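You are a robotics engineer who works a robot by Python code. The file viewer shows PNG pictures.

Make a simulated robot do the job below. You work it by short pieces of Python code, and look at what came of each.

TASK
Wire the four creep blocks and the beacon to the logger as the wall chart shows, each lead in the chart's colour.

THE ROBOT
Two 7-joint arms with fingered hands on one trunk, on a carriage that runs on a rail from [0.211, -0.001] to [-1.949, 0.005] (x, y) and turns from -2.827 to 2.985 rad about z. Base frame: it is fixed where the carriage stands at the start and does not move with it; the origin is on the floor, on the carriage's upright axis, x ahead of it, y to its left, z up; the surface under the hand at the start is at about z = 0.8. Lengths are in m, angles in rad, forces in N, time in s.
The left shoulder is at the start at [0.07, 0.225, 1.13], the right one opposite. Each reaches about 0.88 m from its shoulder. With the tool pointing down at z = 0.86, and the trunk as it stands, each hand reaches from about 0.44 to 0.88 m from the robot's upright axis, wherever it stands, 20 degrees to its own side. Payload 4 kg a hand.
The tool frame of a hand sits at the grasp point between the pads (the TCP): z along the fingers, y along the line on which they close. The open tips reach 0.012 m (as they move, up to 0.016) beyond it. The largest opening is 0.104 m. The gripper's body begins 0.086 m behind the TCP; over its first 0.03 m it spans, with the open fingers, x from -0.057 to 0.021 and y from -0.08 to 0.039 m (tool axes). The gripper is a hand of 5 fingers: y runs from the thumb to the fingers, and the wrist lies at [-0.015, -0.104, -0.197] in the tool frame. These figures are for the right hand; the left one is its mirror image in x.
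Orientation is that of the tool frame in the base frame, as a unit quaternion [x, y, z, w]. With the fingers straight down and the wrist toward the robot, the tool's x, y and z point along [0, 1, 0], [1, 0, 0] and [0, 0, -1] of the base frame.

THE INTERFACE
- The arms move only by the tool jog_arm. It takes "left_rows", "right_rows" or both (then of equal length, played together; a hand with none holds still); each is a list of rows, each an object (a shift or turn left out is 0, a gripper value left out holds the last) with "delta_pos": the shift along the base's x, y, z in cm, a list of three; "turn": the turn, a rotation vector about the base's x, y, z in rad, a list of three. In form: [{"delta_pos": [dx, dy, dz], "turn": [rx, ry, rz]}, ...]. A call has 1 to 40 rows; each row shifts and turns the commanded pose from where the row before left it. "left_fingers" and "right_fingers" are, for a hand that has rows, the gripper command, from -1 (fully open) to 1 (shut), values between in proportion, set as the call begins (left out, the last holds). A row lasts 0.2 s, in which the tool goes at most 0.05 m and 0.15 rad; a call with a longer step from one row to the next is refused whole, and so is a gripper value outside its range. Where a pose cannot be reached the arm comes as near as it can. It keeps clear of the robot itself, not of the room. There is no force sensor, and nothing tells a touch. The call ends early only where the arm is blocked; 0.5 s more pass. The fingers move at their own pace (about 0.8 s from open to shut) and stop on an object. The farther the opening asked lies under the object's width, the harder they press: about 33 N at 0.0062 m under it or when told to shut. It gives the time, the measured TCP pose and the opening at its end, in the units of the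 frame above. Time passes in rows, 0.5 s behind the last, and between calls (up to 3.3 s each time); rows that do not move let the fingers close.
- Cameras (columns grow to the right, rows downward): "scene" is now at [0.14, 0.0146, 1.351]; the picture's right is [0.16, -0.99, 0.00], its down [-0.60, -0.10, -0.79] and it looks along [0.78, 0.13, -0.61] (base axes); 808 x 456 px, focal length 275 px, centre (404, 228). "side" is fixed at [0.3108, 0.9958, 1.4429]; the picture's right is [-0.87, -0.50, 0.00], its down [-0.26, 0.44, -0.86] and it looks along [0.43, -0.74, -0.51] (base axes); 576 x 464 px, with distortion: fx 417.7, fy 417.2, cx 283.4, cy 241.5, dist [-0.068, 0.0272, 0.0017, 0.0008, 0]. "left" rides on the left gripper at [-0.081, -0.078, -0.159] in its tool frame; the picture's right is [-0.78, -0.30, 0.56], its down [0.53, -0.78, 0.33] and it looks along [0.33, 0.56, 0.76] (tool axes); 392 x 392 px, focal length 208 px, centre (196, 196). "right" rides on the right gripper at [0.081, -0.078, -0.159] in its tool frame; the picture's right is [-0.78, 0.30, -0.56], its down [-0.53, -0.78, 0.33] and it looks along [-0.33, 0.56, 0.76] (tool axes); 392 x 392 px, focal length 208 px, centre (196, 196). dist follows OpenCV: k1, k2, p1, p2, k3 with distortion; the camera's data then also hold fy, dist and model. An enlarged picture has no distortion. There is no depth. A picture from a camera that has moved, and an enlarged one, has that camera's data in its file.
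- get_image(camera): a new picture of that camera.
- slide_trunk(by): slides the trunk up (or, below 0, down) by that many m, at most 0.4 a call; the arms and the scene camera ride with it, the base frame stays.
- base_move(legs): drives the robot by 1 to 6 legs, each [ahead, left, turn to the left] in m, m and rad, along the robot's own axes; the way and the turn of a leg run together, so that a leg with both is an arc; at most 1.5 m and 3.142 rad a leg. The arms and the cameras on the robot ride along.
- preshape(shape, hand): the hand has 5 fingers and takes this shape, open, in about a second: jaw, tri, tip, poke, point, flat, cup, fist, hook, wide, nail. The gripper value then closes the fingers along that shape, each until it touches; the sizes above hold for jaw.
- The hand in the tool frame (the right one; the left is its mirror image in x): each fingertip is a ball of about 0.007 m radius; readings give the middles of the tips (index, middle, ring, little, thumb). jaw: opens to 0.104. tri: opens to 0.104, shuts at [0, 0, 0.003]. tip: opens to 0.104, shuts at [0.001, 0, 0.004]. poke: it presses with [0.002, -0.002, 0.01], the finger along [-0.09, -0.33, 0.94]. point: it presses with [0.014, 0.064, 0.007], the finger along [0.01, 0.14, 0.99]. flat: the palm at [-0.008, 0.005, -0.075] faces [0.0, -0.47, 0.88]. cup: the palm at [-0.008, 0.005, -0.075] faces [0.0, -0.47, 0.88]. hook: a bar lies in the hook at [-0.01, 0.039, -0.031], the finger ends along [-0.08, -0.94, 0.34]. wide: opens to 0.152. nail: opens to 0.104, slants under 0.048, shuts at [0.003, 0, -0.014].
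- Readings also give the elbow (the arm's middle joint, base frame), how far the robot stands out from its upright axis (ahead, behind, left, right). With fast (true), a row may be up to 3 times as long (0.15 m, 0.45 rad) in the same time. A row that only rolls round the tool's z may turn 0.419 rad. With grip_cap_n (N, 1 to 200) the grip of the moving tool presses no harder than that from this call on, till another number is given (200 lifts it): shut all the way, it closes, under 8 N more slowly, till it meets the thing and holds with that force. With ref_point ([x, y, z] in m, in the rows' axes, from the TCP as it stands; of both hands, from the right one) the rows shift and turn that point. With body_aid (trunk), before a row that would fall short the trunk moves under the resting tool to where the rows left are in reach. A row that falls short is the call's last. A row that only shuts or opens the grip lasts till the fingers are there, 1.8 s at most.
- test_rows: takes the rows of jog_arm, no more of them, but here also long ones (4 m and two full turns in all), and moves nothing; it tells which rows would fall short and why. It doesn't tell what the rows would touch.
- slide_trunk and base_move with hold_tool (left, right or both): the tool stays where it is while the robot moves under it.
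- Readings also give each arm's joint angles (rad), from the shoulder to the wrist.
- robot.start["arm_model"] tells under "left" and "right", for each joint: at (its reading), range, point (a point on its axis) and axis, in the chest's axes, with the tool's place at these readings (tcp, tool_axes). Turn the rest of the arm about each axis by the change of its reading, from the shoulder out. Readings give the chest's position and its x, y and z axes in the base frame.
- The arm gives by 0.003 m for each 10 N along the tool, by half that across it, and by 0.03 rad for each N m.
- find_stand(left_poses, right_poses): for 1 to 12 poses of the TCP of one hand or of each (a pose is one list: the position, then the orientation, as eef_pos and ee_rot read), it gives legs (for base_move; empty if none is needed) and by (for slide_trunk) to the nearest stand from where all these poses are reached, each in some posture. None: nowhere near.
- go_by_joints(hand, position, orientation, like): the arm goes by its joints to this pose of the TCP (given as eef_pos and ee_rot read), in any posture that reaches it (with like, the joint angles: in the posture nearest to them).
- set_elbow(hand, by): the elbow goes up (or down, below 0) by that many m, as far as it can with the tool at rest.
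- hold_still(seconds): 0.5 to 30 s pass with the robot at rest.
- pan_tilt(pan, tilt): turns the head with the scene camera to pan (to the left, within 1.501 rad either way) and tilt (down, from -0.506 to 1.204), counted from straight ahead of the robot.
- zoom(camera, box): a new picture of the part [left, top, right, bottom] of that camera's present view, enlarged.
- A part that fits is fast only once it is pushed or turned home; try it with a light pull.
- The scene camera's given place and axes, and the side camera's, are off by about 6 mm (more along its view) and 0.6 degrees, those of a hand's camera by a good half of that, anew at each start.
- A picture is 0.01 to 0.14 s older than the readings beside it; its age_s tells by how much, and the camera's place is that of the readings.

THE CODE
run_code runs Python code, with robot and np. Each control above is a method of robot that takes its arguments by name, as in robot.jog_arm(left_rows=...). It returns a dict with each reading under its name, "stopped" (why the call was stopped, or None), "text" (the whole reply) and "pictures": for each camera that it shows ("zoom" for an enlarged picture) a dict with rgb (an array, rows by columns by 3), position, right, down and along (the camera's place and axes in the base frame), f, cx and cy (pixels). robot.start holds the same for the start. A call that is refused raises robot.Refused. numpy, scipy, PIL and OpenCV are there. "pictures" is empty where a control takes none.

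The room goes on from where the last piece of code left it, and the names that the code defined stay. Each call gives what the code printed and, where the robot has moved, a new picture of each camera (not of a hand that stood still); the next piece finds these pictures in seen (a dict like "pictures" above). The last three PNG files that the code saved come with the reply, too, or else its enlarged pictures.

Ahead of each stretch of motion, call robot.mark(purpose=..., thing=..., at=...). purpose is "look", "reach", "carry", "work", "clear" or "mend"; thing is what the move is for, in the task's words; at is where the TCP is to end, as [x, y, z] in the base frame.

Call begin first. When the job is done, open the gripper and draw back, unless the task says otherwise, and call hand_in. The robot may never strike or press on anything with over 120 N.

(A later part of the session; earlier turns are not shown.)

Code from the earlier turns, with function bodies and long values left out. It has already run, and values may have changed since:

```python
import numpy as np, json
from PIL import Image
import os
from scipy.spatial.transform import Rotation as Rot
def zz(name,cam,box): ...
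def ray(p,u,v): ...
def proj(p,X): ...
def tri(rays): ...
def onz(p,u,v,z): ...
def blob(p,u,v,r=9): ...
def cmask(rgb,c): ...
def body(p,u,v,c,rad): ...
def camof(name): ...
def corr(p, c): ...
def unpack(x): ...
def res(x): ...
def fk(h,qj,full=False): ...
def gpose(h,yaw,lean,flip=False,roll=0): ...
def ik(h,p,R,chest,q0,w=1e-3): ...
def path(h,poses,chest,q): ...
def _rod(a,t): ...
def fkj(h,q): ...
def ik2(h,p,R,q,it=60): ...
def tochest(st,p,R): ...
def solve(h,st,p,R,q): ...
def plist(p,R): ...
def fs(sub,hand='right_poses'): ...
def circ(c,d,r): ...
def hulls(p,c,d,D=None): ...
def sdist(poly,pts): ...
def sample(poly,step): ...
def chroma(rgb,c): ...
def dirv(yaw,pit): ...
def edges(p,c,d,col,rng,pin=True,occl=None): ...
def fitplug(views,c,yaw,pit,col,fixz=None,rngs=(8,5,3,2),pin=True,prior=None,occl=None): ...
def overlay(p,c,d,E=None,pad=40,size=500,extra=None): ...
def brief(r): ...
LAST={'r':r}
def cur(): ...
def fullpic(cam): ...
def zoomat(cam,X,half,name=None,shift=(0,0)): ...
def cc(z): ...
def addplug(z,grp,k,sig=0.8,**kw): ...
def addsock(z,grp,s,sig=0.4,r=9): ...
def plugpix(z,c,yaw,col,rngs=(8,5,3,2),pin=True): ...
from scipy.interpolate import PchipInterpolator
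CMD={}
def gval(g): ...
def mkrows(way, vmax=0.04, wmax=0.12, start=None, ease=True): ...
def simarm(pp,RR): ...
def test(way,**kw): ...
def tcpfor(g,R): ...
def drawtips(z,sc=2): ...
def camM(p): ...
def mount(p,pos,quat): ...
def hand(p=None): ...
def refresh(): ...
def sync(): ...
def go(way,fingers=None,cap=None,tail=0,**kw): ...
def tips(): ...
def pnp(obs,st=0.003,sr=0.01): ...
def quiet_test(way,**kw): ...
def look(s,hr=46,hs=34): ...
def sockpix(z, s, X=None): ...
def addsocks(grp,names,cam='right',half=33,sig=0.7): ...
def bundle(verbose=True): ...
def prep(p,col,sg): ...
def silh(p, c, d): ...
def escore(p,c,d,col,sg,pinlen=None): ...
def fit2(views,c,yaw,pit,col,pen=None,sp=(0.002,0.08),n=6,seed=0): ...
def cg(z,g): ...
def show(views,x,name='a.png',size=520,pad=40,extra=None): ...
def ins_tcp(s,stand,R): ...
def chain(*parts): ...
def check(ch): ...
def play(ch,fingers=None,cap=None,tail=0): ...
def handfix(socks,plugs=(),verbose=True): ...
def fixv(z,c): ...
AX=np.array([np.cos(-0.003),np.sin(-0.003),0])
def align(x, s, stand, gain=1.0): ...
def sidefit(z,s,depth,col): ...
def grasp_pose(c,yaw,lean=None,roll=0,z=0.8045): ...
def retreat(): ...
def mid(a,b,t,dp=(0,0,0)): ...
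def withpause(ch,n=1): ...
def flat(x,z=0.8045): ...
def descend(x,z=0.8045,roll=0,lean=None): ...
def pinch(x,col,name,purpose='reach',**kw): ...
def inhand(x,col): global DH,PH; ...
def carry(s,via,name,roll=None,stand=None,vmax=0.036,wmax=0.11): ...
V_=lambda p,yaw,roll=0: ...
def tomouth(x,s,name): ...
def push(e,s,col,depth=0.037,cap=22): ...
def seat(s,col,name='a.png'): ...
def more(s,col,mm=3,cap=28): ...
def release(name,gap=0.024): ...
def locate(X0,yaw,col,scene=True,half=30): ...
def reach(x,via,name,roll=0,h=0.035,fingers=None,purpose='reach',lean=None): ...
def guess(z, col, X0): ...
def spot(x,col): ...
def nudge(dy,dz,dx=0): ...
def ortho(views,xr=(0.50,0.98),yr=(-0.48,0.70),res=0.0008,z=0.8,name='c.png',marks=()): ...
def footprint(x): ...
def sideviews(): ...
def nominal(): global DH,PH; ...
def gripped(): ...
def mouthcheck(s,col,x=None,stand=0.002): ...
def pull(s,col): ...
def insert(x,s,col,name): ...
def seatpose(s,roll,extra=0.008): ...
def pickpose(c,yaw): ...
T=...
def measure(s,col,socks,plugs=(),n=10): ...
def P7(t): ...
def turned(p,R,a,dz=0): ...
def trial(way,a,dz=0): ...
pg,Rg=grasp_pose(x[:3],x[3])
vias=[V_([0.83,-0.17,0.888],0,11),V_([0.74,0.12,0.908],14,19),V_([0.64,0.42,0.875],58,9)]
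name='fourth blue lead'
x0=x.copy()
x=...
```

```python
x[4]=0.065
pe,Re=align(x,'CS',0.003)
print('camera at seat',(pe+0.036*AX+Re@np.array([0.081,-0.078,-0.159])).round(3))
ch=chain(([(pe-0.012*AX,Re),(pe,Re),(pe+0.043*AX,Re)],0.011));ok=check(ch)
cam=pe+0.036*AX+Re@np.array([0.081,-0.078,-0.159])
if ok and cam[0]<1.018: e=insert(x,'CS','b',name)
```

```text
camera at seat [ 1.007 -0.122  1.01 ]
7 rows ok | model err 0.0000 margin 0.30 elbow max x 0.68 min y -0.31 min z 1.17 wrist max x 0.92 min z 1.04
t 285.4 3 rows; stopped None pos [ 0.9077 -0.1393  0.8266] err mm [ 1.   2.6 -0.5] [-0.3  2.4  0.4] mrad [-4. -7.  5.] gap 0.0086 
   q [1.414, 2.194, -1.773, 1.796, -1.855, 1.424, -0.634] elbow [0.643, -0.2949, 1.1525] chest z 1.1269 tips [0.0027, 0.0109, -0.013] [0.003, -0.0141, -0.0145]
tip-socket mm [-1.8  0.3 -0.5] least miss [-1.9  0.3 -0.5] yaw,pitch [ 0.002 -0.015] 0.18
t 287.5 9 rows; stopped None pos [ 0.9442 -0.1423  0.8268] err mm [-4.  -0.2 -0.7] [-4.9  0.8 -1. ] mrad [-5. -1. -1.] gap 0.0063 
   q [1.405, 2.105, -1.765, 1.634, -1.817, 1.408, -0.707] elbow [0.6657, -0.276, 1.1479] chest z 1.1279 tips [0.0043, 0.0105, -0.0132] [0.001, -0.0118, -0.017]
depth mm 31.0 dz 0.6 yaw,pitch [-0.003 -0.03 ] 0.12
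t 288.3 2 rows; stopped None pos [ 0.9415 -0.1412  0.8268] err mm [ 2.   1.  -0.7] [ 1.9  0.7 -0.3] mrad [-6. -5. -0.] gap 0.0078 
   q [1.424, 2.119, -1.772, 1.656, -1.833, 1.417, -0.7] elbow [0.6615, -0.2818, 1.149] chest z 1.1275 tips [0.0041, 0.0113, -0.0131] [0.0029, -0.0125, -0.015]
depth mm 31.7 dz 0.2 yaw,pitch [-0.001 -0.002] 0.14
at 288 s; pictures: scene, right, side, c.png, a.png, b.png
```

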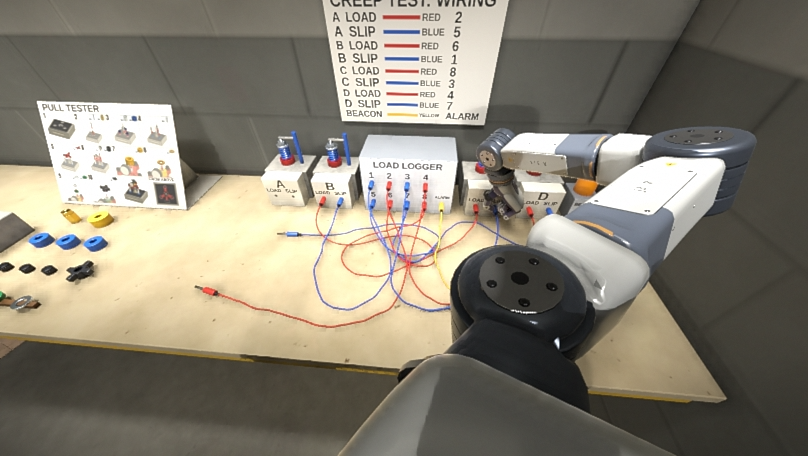

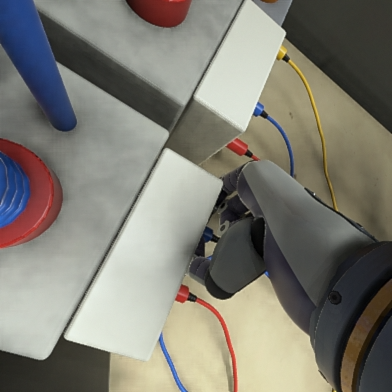

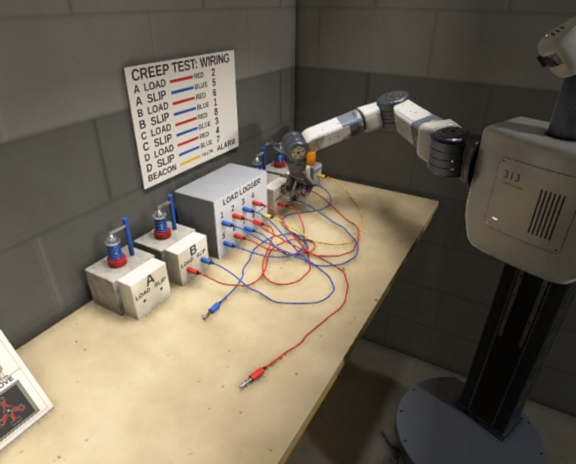

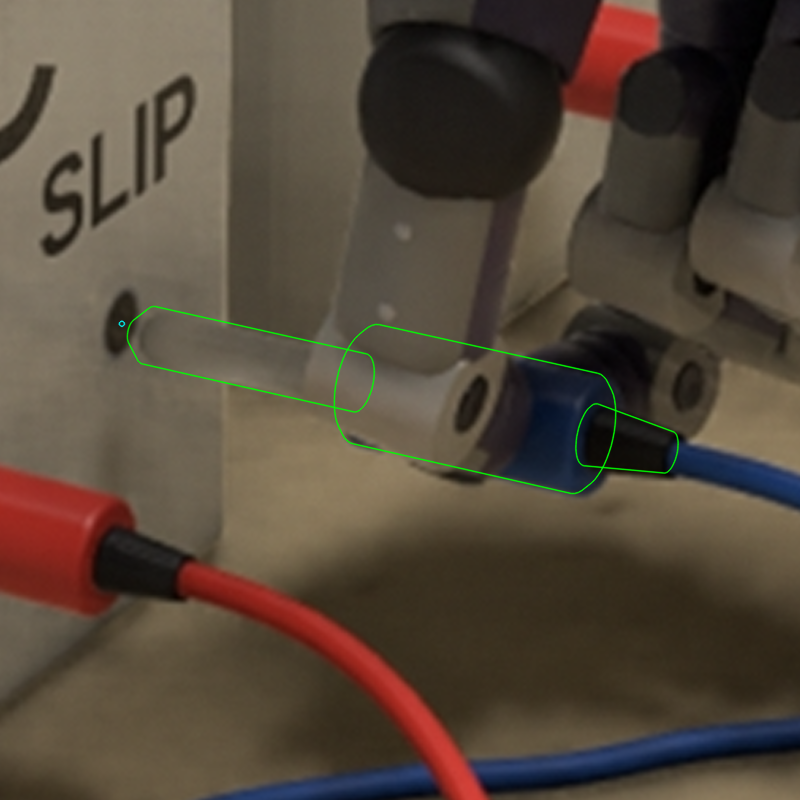

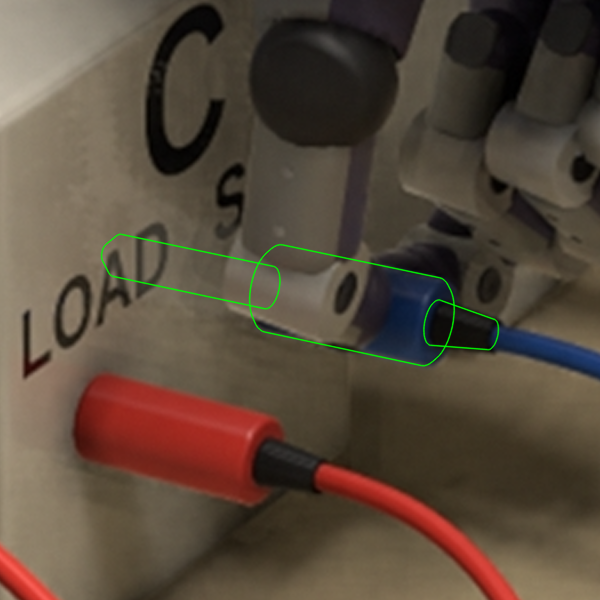

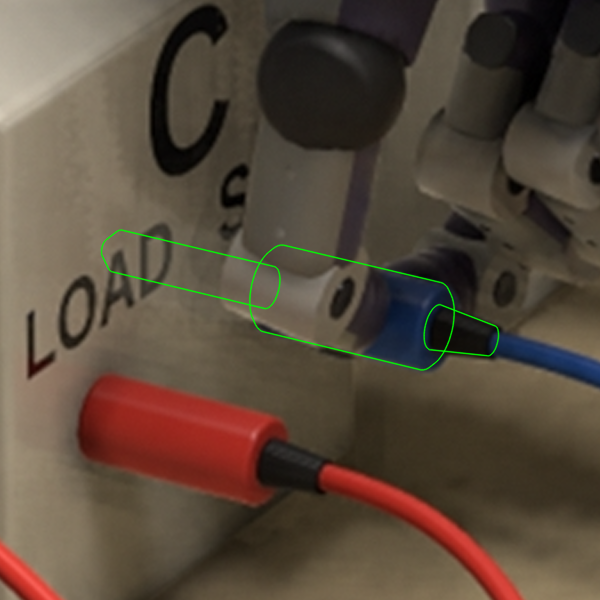

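```python
release(name)
XL1=locate(np.array([0.836,0.416,0.8045]),1.61,'b');os.replace('c.png','b.png')
x=locate(np.array([0.639,0.535,0.8045]),1.34,'r');XL7=x.copy()
ortho(sideviews(),marks=footprint(x)+footprint(XL1),name='a.png',z=0.802)
nominal();T['L7']=pickpose(x[:2],x[3]);T['L1']=pickpose(XL1[:2],XL1[3])
w0=[V_([0.83,-0.08,0.892],0,18),V_([0.77,0.15,0.908],20,17)]
ch0=chain((w0,0.042,dict(wmax=0.135)));check(ch0)
def fwd(w,a): return turned(*w,-a)
for a in (0.45,0.5,0.55):
    p,R=T['AL35'];p2,R2=T['AS25']
    print(a,trial([fwd(w,a) for w in w0]+[T['L7'],V_([0.76,0.53,0.86],38,22),(p-0.075*AX,R),(p,R),V_([0.88,0.47,0.865],20,25),T['L1'],V_([0.85,0.44,0.85],45,14),(p2-0.075*AX,R2),(p2,R2)],a))
```

```text
t 290.2 3 rows; stopped None pos [ 0.9273 -0.1505  0.8534] err mm [ 1.1  0.1 -0.6] [-0.9  0.3  1.1] mrad [-6. -5.  2.] gap 0.0251 
   q [1.438, 2.187, -1.717, 1.726, -1.841, 1.485, -0.714] elbow [0.6431, -0.2949, 1.153] chest z 1.1341 tips [0.0033, 0.0207, -0.0141] [0.0023, -0.0204, -0.0153]
located [8.3570e-01 4.1620e-01 8.0450e-01 1.6092e+00 7.0000e-04] 0.58
located [0.6388 0.5346 0.8045 1.3434 0.005 ] 0.62
10 rows ok | model err 0.0000 margin 0.17 elbow max x 0.76 min y -0.30 min z 1.14 wrist max x 0.89 min z 1.07
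0.45 ok
0.5 ok
0.55 ok
at 290 s; pictures: scene, right, side, b.png, c.png, a.png
```

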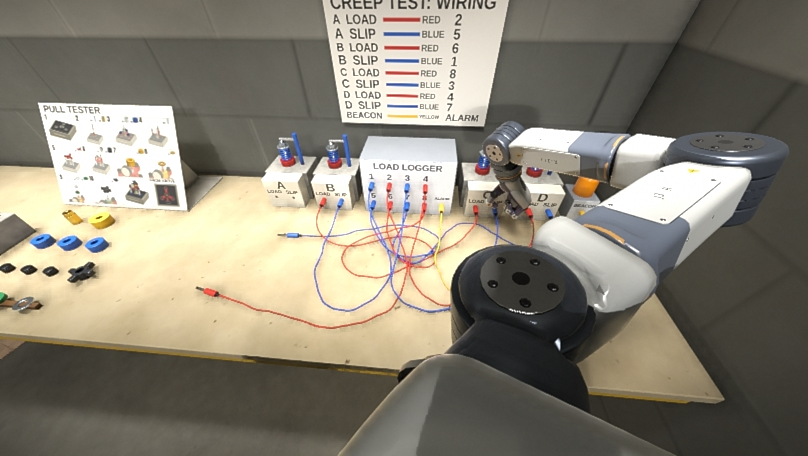

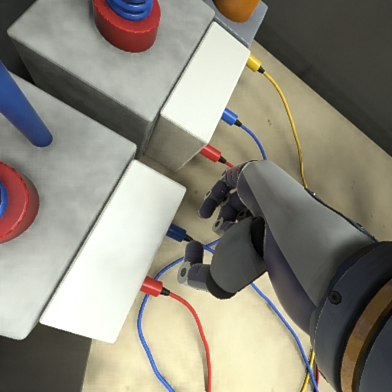

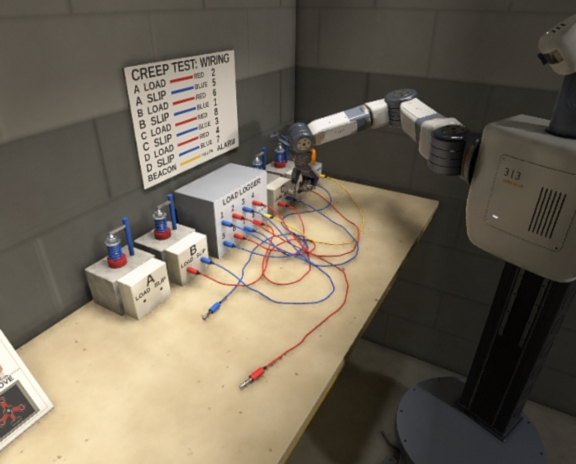

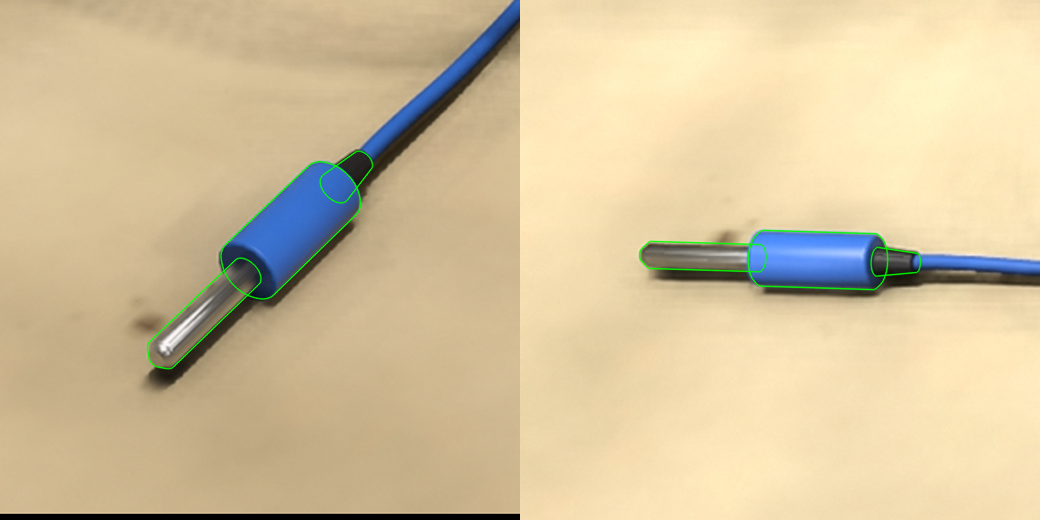

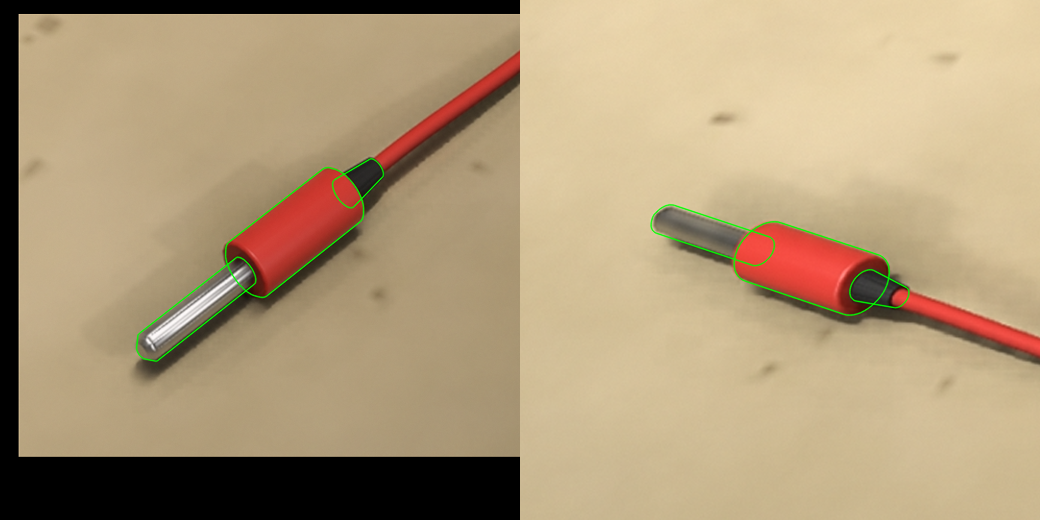

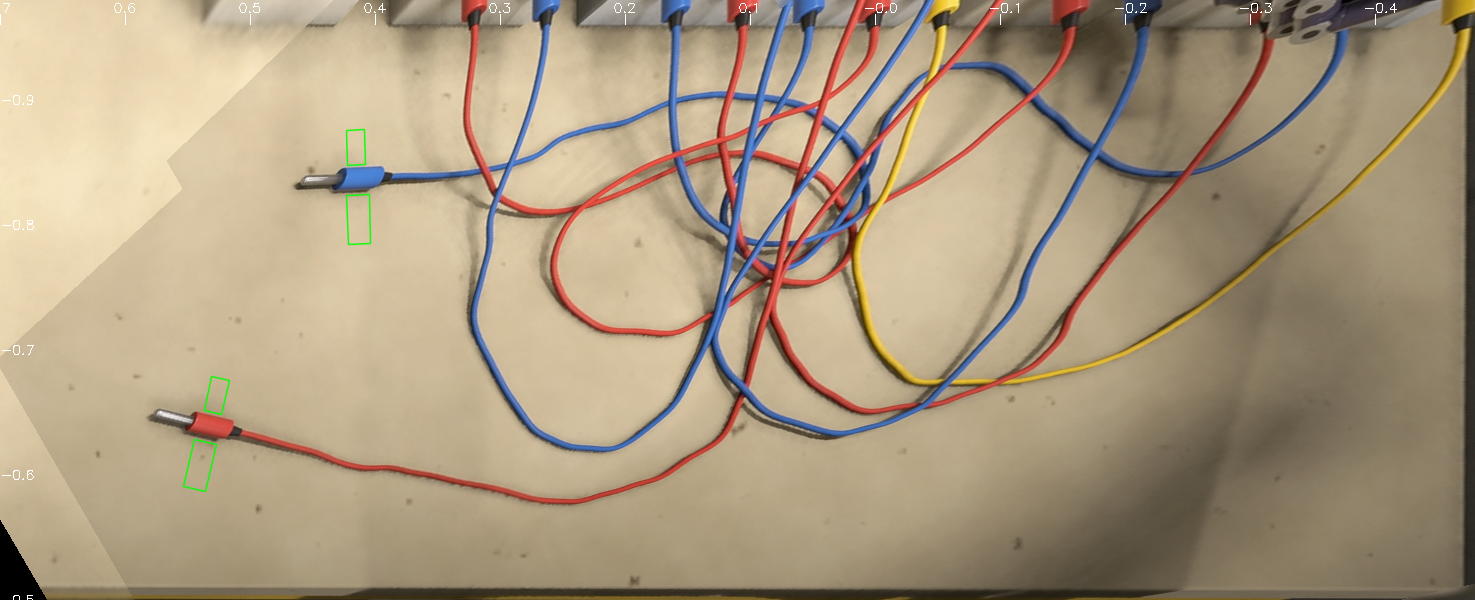

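```python
import scipy.sparse as sp_
from scipy.sparse.linalg import spsolve
def resample(P,n):
    P=np.array(P,float);s=np.r_[0,np.cumsum(np.linalg.norm(np.diff(P,axis=0),axis=1))];t=np.linspace(0,s[-1],n)
    return np.stack([np.interp(t,s,P[:,k]) for k in range(2)],1),s[-1]/(n-1)
def drag(P0,path,mu=0.7,EI=4.4e-5,free0=0.17,free1=0.07,n=40):
    P,l=resample(P0,n);s=np.arange(n)*l;w=mu*l*((s>free0)&(s<s[-1]-free1))+1e-4*l
    w[np.argmax(s>free0)]+=mu*free0/2;w[np.nonzero(s<s[-1]-free1)[0][-1]]+=mu*free1/2
    D2=np.zeros((n-2,n));
    for i in range(n-2): D2[i,i:i+3]=[1,-2,1]
    K=np.kron(EI/l**3*D2.T@D2,np.eye(2))
    for (px,py,yaw) in path:
        d=np.array([np.cos(yaw),np.sin(yaw)]);e1=np.array([px,py])-0.025*d;e0=e1-l*d
        Q=P.copy();X=P.copy();X[-1]=e1;X[-2]=e0;lam=np.zeros(n-1)
        for it in range(25):
            r=np.sqrt(((X-Q)**2).sum(1)+(2e-4 if it>3 else 3e-3)**2);W=np.repeat(w/r,2)
            H=K+np.diag(W);g=K@X.ravel()+W*(X-Q).ravel()
            E=np.diff(X,axis=0);ln=np.linalg.norm(E,axis=1);u=E/ln[:,None];J=np.zeros((n-1,2*n))
            for i in range(n-1):
                J[i,2*i:2*i+2]=-u[i];J[i,2*i+2:2*i+4]=u[i]
                G=max(lam[i],0)/l*(np.eye(2)-np.outer(u[i],u[i]));H[2*i:2*i+4,2*i:2*i+4]+=np.kron([[1,-1],[-1,1]],G)
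            f=np.arange(4,2*n-4);ci=np.arange(1,n-2);Jf=J[np.ix_(ci,f)]
            sol=np.linalg.solve(np.block([[H[np.ix_(f,f)],Jf.T],[Jf,-1e-7*np.eye(len(ci))]]),np.r_[-g[f],-(ln-l)[ci]])
            dx=sol[:len(f)];lam[ci]=sol[len(f):];dx*=min(1,0.005/max(np.abs(dx).max(),1e-9));X.ravel()[f]+=dx
        P=X
    return P
def pth(W,step=0.006):
    W=np.array(W,float);W[:,2]=np.radians(W[:,2]);s=np.r_[0,np.cumsum(np.linalg.norm(np.diff(W[:,:2],axis=0),axis=1))]
    return PchipInterpolator(s,W)(np.linspace(0,s[-1],int(s[-1]/step)+2))[1:]
c7=[(0.92,0.156),(0.88,0.152),(0.80,0.135),(0.72,0.105),(0.66,0.112),(0.63,0.122),(0.598,0.175),(0.579,0.25),(0.595,0.33),(0.607,0.39),(0.607,0.415),(0.633,0.51)]
import PIL.ImageDraw as ID
im=Image.open('a.png').convert('RGB');dr=ID.Draw(im);px=lambda p:((0.70-p[1])/0.0008,(0.98-p[0])/0.0008)
for W,cl in (([(.639,.535,77),(.76,.525,38),(.882,.509,0),(.948,.509,0)],'white'),([(.639,.535,77),(.76,.575,38),(.882,.509,0),(.948,.509,0)],'cyan'),([(.639,.535,77),(.75,.60,45),(.85,.58,10),(.882,.509,0),(.948,.509,0)],'magenta'),([(.639,.535,77),(.76,.62,45),(.87,.60,10),(.882,.509,0),(.948,.509,0)],'black')):
    for mu in (0.4,1.0):
        P=drag(c7,pth(W),mu=mu);dr.line([px(p) for p in P],fill=cl,width=2);k=P[:,1]>0.2
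        print(cl,mu,'x at y=0.416: %.3f'%np.interp(0.416,P[k,1][:-3],P[k,0][:-3]))
im.save('b.png')
```

```text
white 0.4 x at y=0.416: 0.780
white 1.0 x at y=0.416: 0.783
cyan 0.4 x at y=0.416: 0.774
cyan 1.0 x at y=0.416: 0.776
magenta 0.4 x at y=0.416: 0.752
magenta 1.0 x at y=0.416: 0.753
black 0.4 x at y=0.416: 0.721
black 1.0 x at y=0.416: 0.722
at 290 s; pictures: b.png
```

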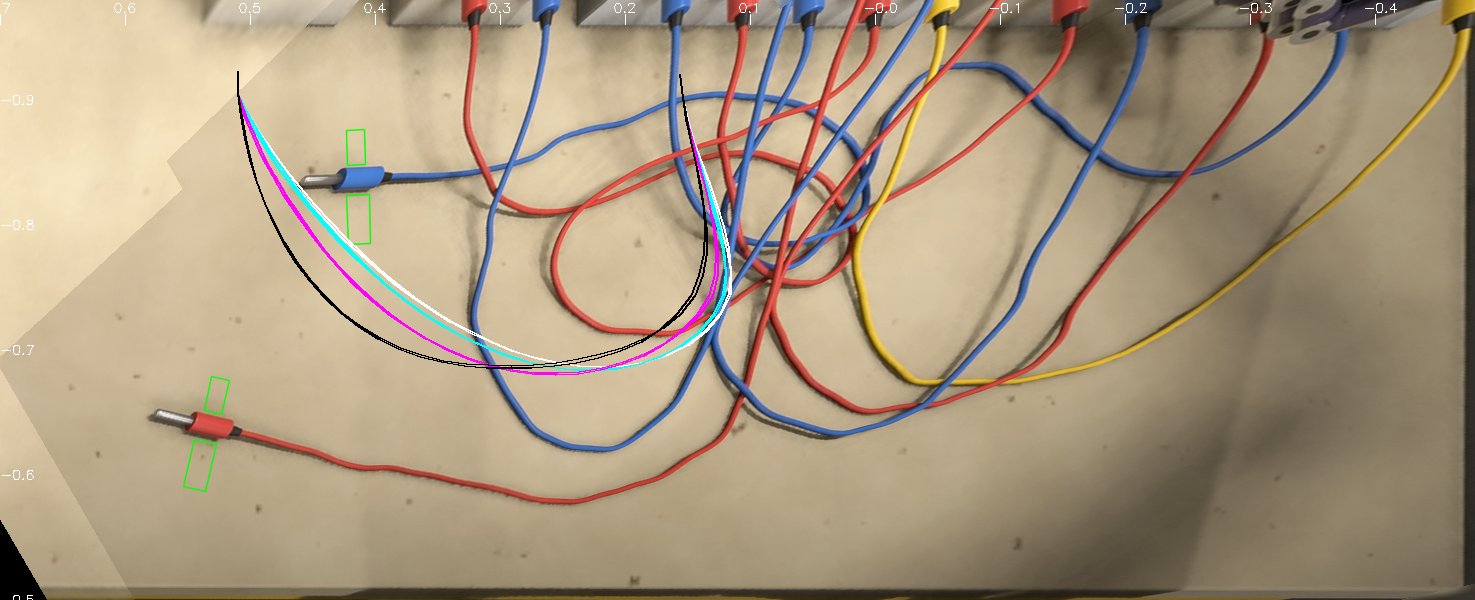

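```python
name='second red lead'
robot.mark(purpose='reach',thing=name,at=T['L7'][0].round(3).tolist())
play(ch0)
r=robot.base_move(legs=[[0,0,0.5]]);LAST['r']=r;print(r['text'])
refresh();print(hand()[0],CMD['p'])
```

```text
t 292.7 10 rows; stopped None pos [0.7706 0.1529 0.9092] err mm [0.6 2.9 1.2] [-0.   2.3  1.8] mrad [-7. -7.  1.] gap 0.0251 
   q [1.351, 1.597, -1.374, 2.218, -1.772, 1.894, -0.063] elbow [0.7622, -0.142, 1.1275] chest z 1.1284 tips [0.0033, 0.0207, -0.0141] [0.0023, -0.0204, -0.0153]
t: 294.7
left_eef_pos: [-0.2182, 0.4541, 1.1985]
left_ee_rot: [-0.061, 0.998, 0.0, 0.0]
left_finger_gap: 0.1039
left_shape: jaw
left_fingertips: [[-0.0052, 0.0579, 0.0028], [0.0117, 0.0587, 0.0036], [0.028, 0.0595, -0.0001], [0.0426, 0.0572, -0.0201], [-0.0003, -0.0587, 0.0023]]
left_joint angles: [1.492, 0.986, -0.52, 1.749, 1.239, -2.019, 0.483]
left_elbow: [-0.3218, 0.2036, 1.1288]
right_eef_pos: [0.6269, 0.4048, 0.9098]
right_ee_rot: [0.902, 0.399, 0.02, -0.166]
right_finger_gap: 0.0251
right_shape: nail
right_fingertips: [[0.0033, 0.0207, -0.0141], [-0.0083, -0.0027, -0.0477], [-0.0244, -0.0075, -0.0548], [-0.0357, -0.0082, -0.0621], [0.0023, -0.0204, -0.0153]]
right_joint angles: [1.351, 1.6, -1.374, 2.22, -1.773, 1.892, -0.065]
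right_elbow: [0.761, 0.1499, 1.1291]
trunk travel left (down, up): [-0.623, 0.317]
robot x, y, heading: [0.2063, -0.0035, 1.694]
stands out: [0.58, 0.228, 2.375, 0.633]
chest position: [0.2088, -0.0011, 1.1276]
chest axes: [[-0.1211, 0.9926, 0.0], [-0.9926, -0.1211, 0.0005], [0.0005, 0.0, 1.0]]
head pan, tilt: [-1.1, 0.752]
[0.62667613 0.40469181 0.90884254] [0.77  0.15  0.908]
at 295 s; pictures: scene, right, left, side
```

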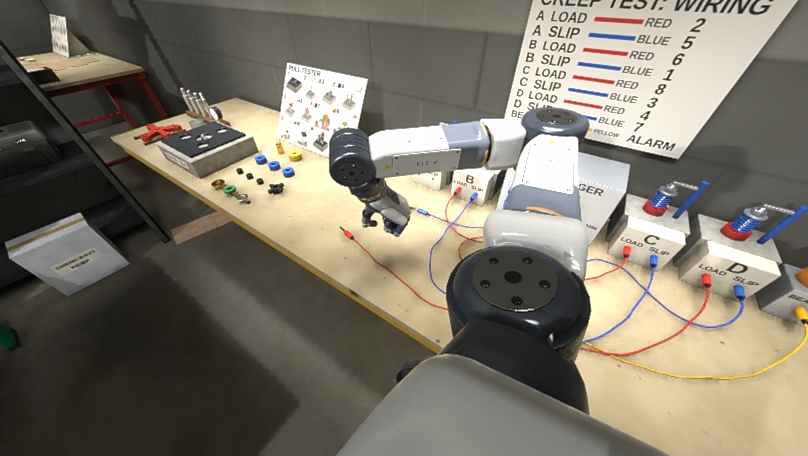

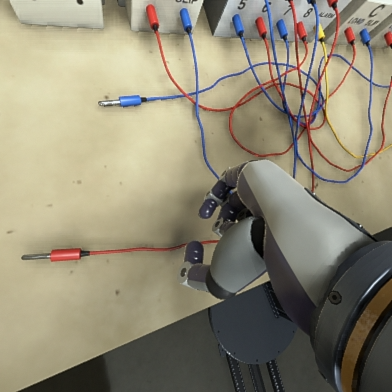

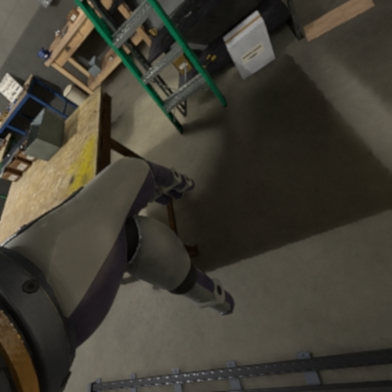

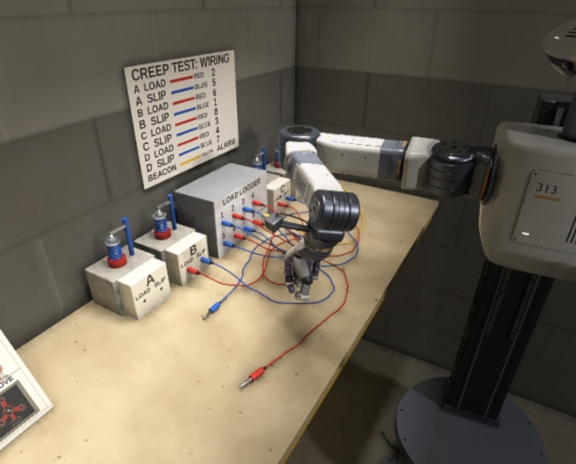

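```python
o=np.array([0.209,-0.001,0]);Q=Rot.from_rotvec([0,0,1.694-1.187]).as_matrix()
CMD['p']=Q@(CMD['p']-o)+o;CMD['R']=Q@CMD['R'];print(CMD['p'],hand()[0],Rot.from_matrix(hand()[1]@CMD['R'].T).as_rotvec())
x=XL7.copy();x0=x.copy()
reach(x,[],name,fingers=gval(0.022))
x=spot(x,'r');print(x0.round(4))
```

```text
[0.62610999 0.40340235 0.908     ] [0.62667613 0.40469181 0.90884254] [-0.00164602 -0.01038576  0.00136271]
6 rows ok | model err 0.0000 margin 0.12 elbow max x 0.76 min y 0.14 min z 1.09 wrist max x 0.56 min z 1.02
t 296.5 6 rows; stopped None pos [0.6384 0.5343 0.8255] err mm [-0.6  1.8  0.8] [0.2 3.7 0.9] mrad [ 2. -9. -1.] gap 0.0221 
   q [1.239, 1.215, -1.497, 1.805, -2.243, 1.82, -0.572] elbow [0.7169, 0.2628, 1.083] chest z 1.1276 tips [0.0029, 0.0186, -0.0133] [0.0012, -0.0196, -0.0159]
spot [0.6396 0.5328 0.8045 1.3279 0.    ] 0.44
[0.6388 0.5346 0.8045 1.3434 0.005 ]
at 296 s; pictures: scene, right, side, a.png
```

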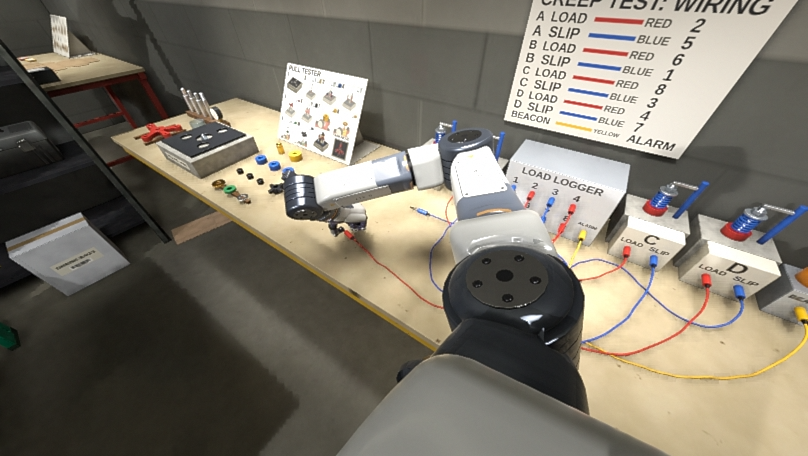

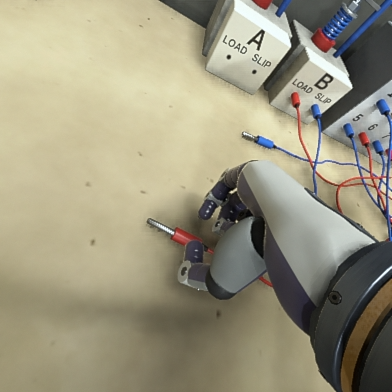

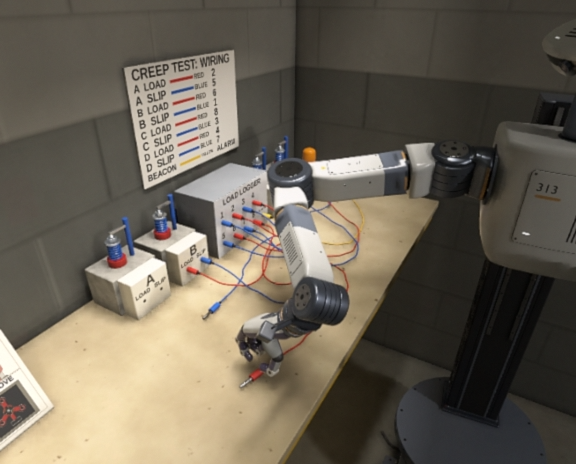

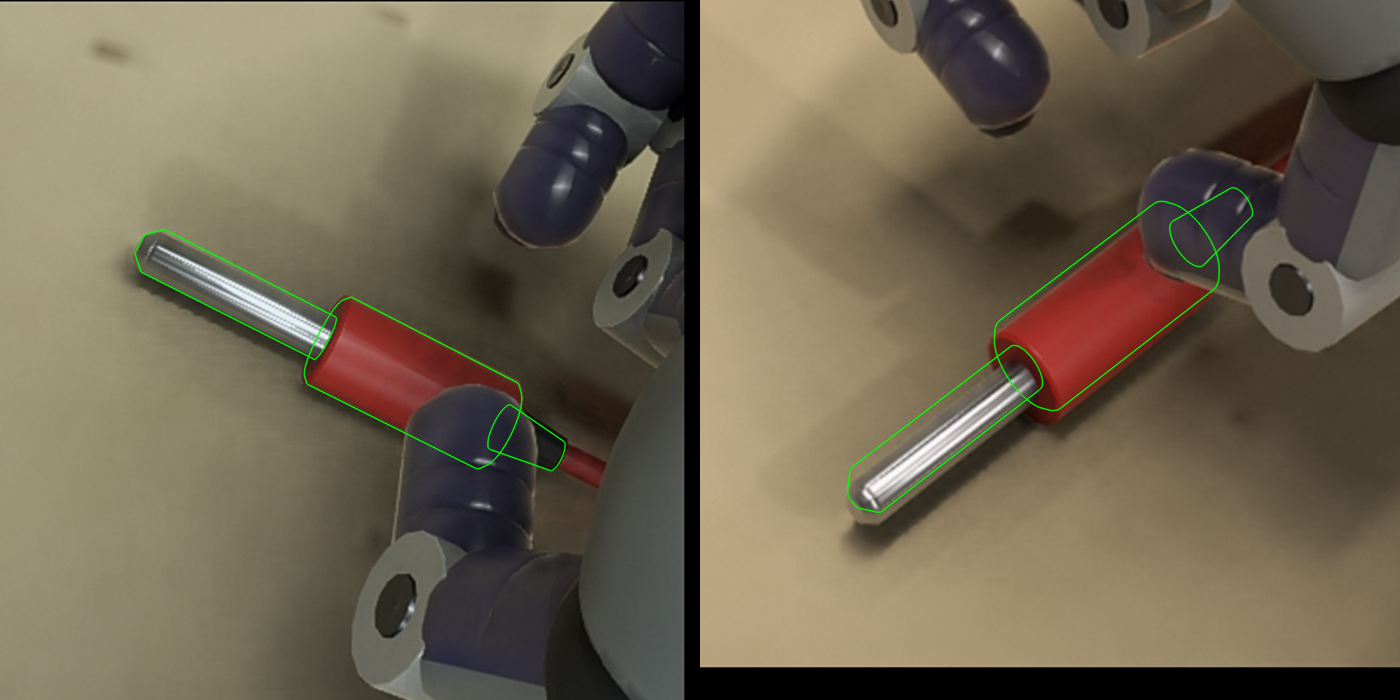

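```python
x[3]=1.338
y=pinch(x,'r',name)
if gripped():
    nominal()
    carry('AL',[V_([0.75,0.59,0.848],44,16),V_([0.85,0.578,0.842],12,30)],name,roll=np.radians(33),vmax=0.032)
    x=measure('AL','r',['AL','AS'],['pBL','pBS'])
    ortho(sideviews(),marks=footprint(XL1),name='c.png',z=0.802)
```

```text
t 297.5 3 rows; stopped None pos [0.64   0.5304 0.7905] err mm [-0.8  2.   0.9] [-0.5  1.8  4.1] mrad [ 5. -7.  4.] gap 0.0221 
   q [1.178, 1.203, -1.52, 1.782, -2.274, 1.754, -0.531] elbow [0.7129, 0.2647, 1.076] chest z 1.1281 tips [0.0031, 0.0178, -0.0138] [0.0024, -0.0186, -0.0155]
t 298.3 1 rows; stopped None pos [0.6402 0.5303 0.7905] err mm [-0.7  2.   0.8] [-0.3  1.8  4. ] mrad [ 5. -8.  4.] gap 0.0115 
   q [1.178, 1.203, -1.52, 1.782, -2.274, 1.754, -0.531] elbow [0.7129, 0.2647, 1.076] chest z 1.128 tips [0.0044, 0.0117, -0.0128] [0.003, -0.0144, -0.0153]
plug [6.4110e-01 5.3390e-01 8.0490e-01 1.4041e+00 1.2000e-03] 0.39 in hand [ 0.0063  0.0002 -0.0135] [ 0.982 -0.062  0.179] tips z [0.804 0.806]
grip ok
17 rows ok | model err 0.0000 margin 0.24 elbow max x 0.75 min y 0.20 min z 1.08 wrist max x 0.83 min z 0.98
t 302.3 17 rows; stopped None pos [0.8829 0.518  0.8289] err mm [-0.2  1.9  1.4] [-1.   0.5  2.4] mrad [-8. -8. -1.] gap 0.0098 
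   q [1.105, 1.433, -1.276, 1.114, -1.712, 1.449, -0.082] elbow [0.7445, 0.2009, 1.1041] chest z 1.1279 tips [0.0036, 0.0106, -0.0127] [0.003, -0.0144, -0.0153]
AL [5.3 6. ] 1.01; AS [5.4 6.2] 1.05; pBL [6.2 8.9]; pBS [7.4 8. ]; 
 fix [ 1.  -0.6 -1.6 -0.6 -0.8 -0.1] res [-0.  -0.1  0.3  0.2 -0.2 -0.7 -0.6  0.1]
plug [ 0.8875  0.5104  0.8394  0.0085 -0.0093] 0.27 in hand [ 0.0059  0.0002 -0.012 ] [0.981 0.003 0.193] tip-socket mm [-30.3   1.9   1.3]
at 302 s; pictures: scene, right, side, b.png, a.png, c.png
```

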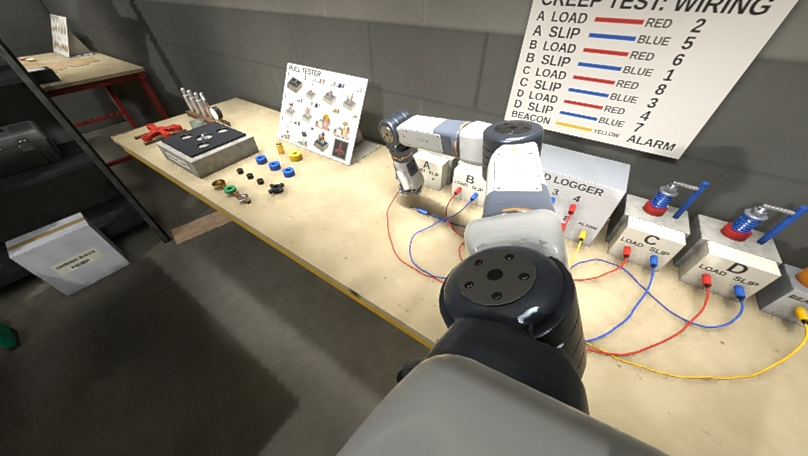

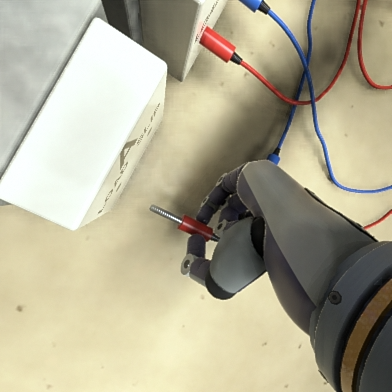

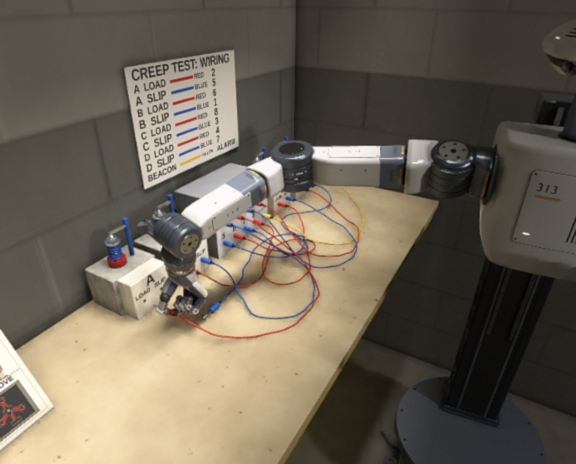

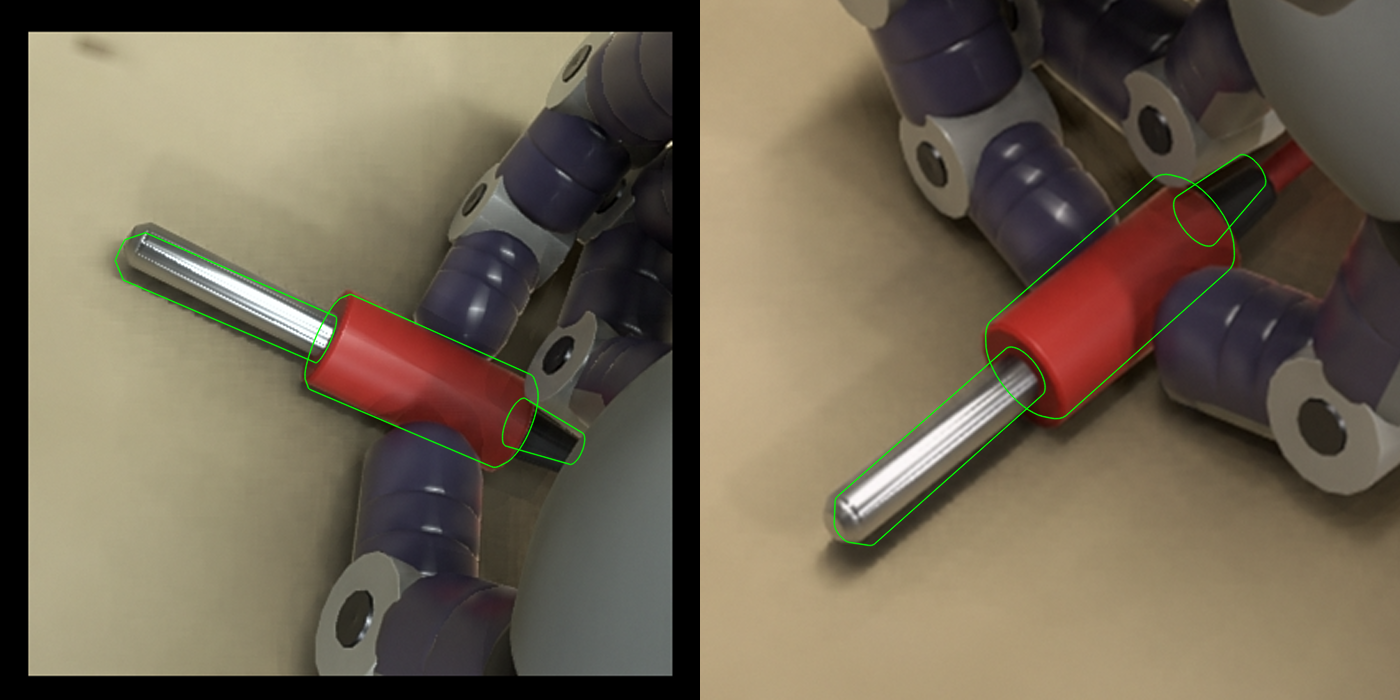

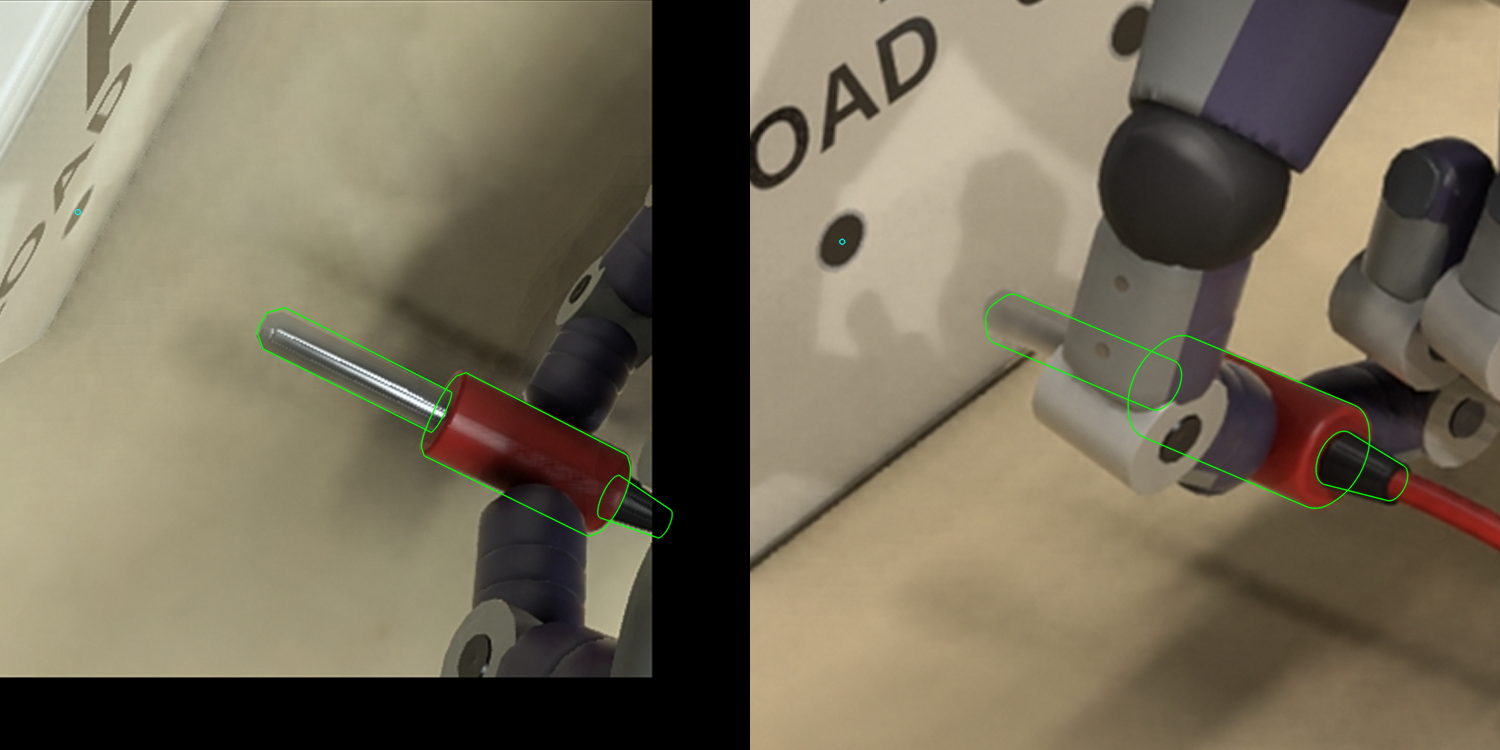

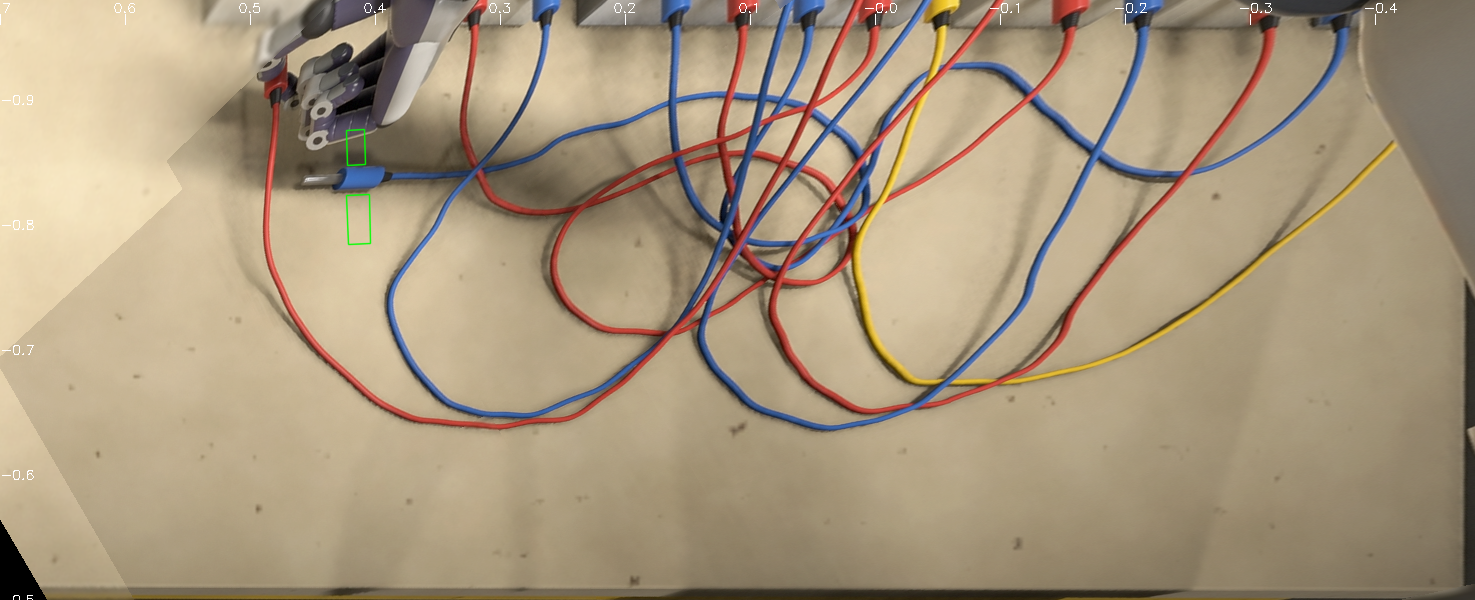

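```python
pe,Re=align(x,'AL',0.003)
cam=pe+0.036*AX+Re@np.array([0.081,-0.078,-0.159]);print('camera at seat',cam.round(3))
ch=chain(([(pe-0.012*AX,Re),(pe,Re),(pe+0.045*AX,Re)],0.011));ok=check(ch)
if ok and cam[0]<1.018: e=insert(x,'AL','r',name)
```

```text
camera at seat [0.997 0.487 1.012]
7 rows ok | model err 0.0000 margin 0.58 elbow max x 0.75 min y 0.20 min z 1.09 wrist max x 0.90 min z 1.04
t 303.4 3 rows; stopped None pos [0.9097 0.5139 0.8277] err mm [-0.9 -0.9  2. ] [-1.  -1.   3.7] mrad [-13.  -6.  -0.] gap 0.0098 
   q [1.107, 1.405, -1.269, 0.995, -1.721, 1.442, -0.168] elbow [0.7472, 0.2062, 1.0992] chest z 1.1279 tips [0.0036, 0.0106, -0.0127] [0.003, -0.0144, -0.0153]
tip-socket mm [-2.7 -0.1  0.9] least miss [-2.1 -0.5  0.4] yaw,pitch [0.021 0.015] 0.22
t 305.6 9 rows; stopped None pos [0.9458 0.5165 0.8264] err mm [-6.4  1.5  1. ] [-7.6  1.8  3. ] mrad [-13.  -2.  -0.] gap 0.0077 
   q [1.138, 1.318, -1.251, 0.74, -1.742, 1.44, -0.339] elbow [0.7324, 0.2311, 1.0902] chest z 1.1272 tips [0.0034, 0.0113, -0.014] [0.0025, -0.0111, -0.0169]
depth mm 29.6 dz 0.4 yaw,pitch [-0.039 -0.037] 0.2
t 306.3 2 rows; stopped None pos [0.947  0.5174 0.8277] err mm [-8.2  2.4  2.3] [-8.2  2.7  3.1] mrad [-15.  -2.  -1.] gap 0.0077 
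   q [1.141, 1.311, -1.251, 0.723, -1.742, 1.44, -0.349] elbow [0.7328, 0.2344, 1.0907] chest z 1.1272 tips [0.0034, 0.0113, -0.0145] [0.0001, -0.0112, -0.0168]
depth mm 29.6 dz 0.4 yaw,pitch [-0.037 -0.032] 0.2
at 306 s; pictures: scene, right, left, side, c.png, a.png
```

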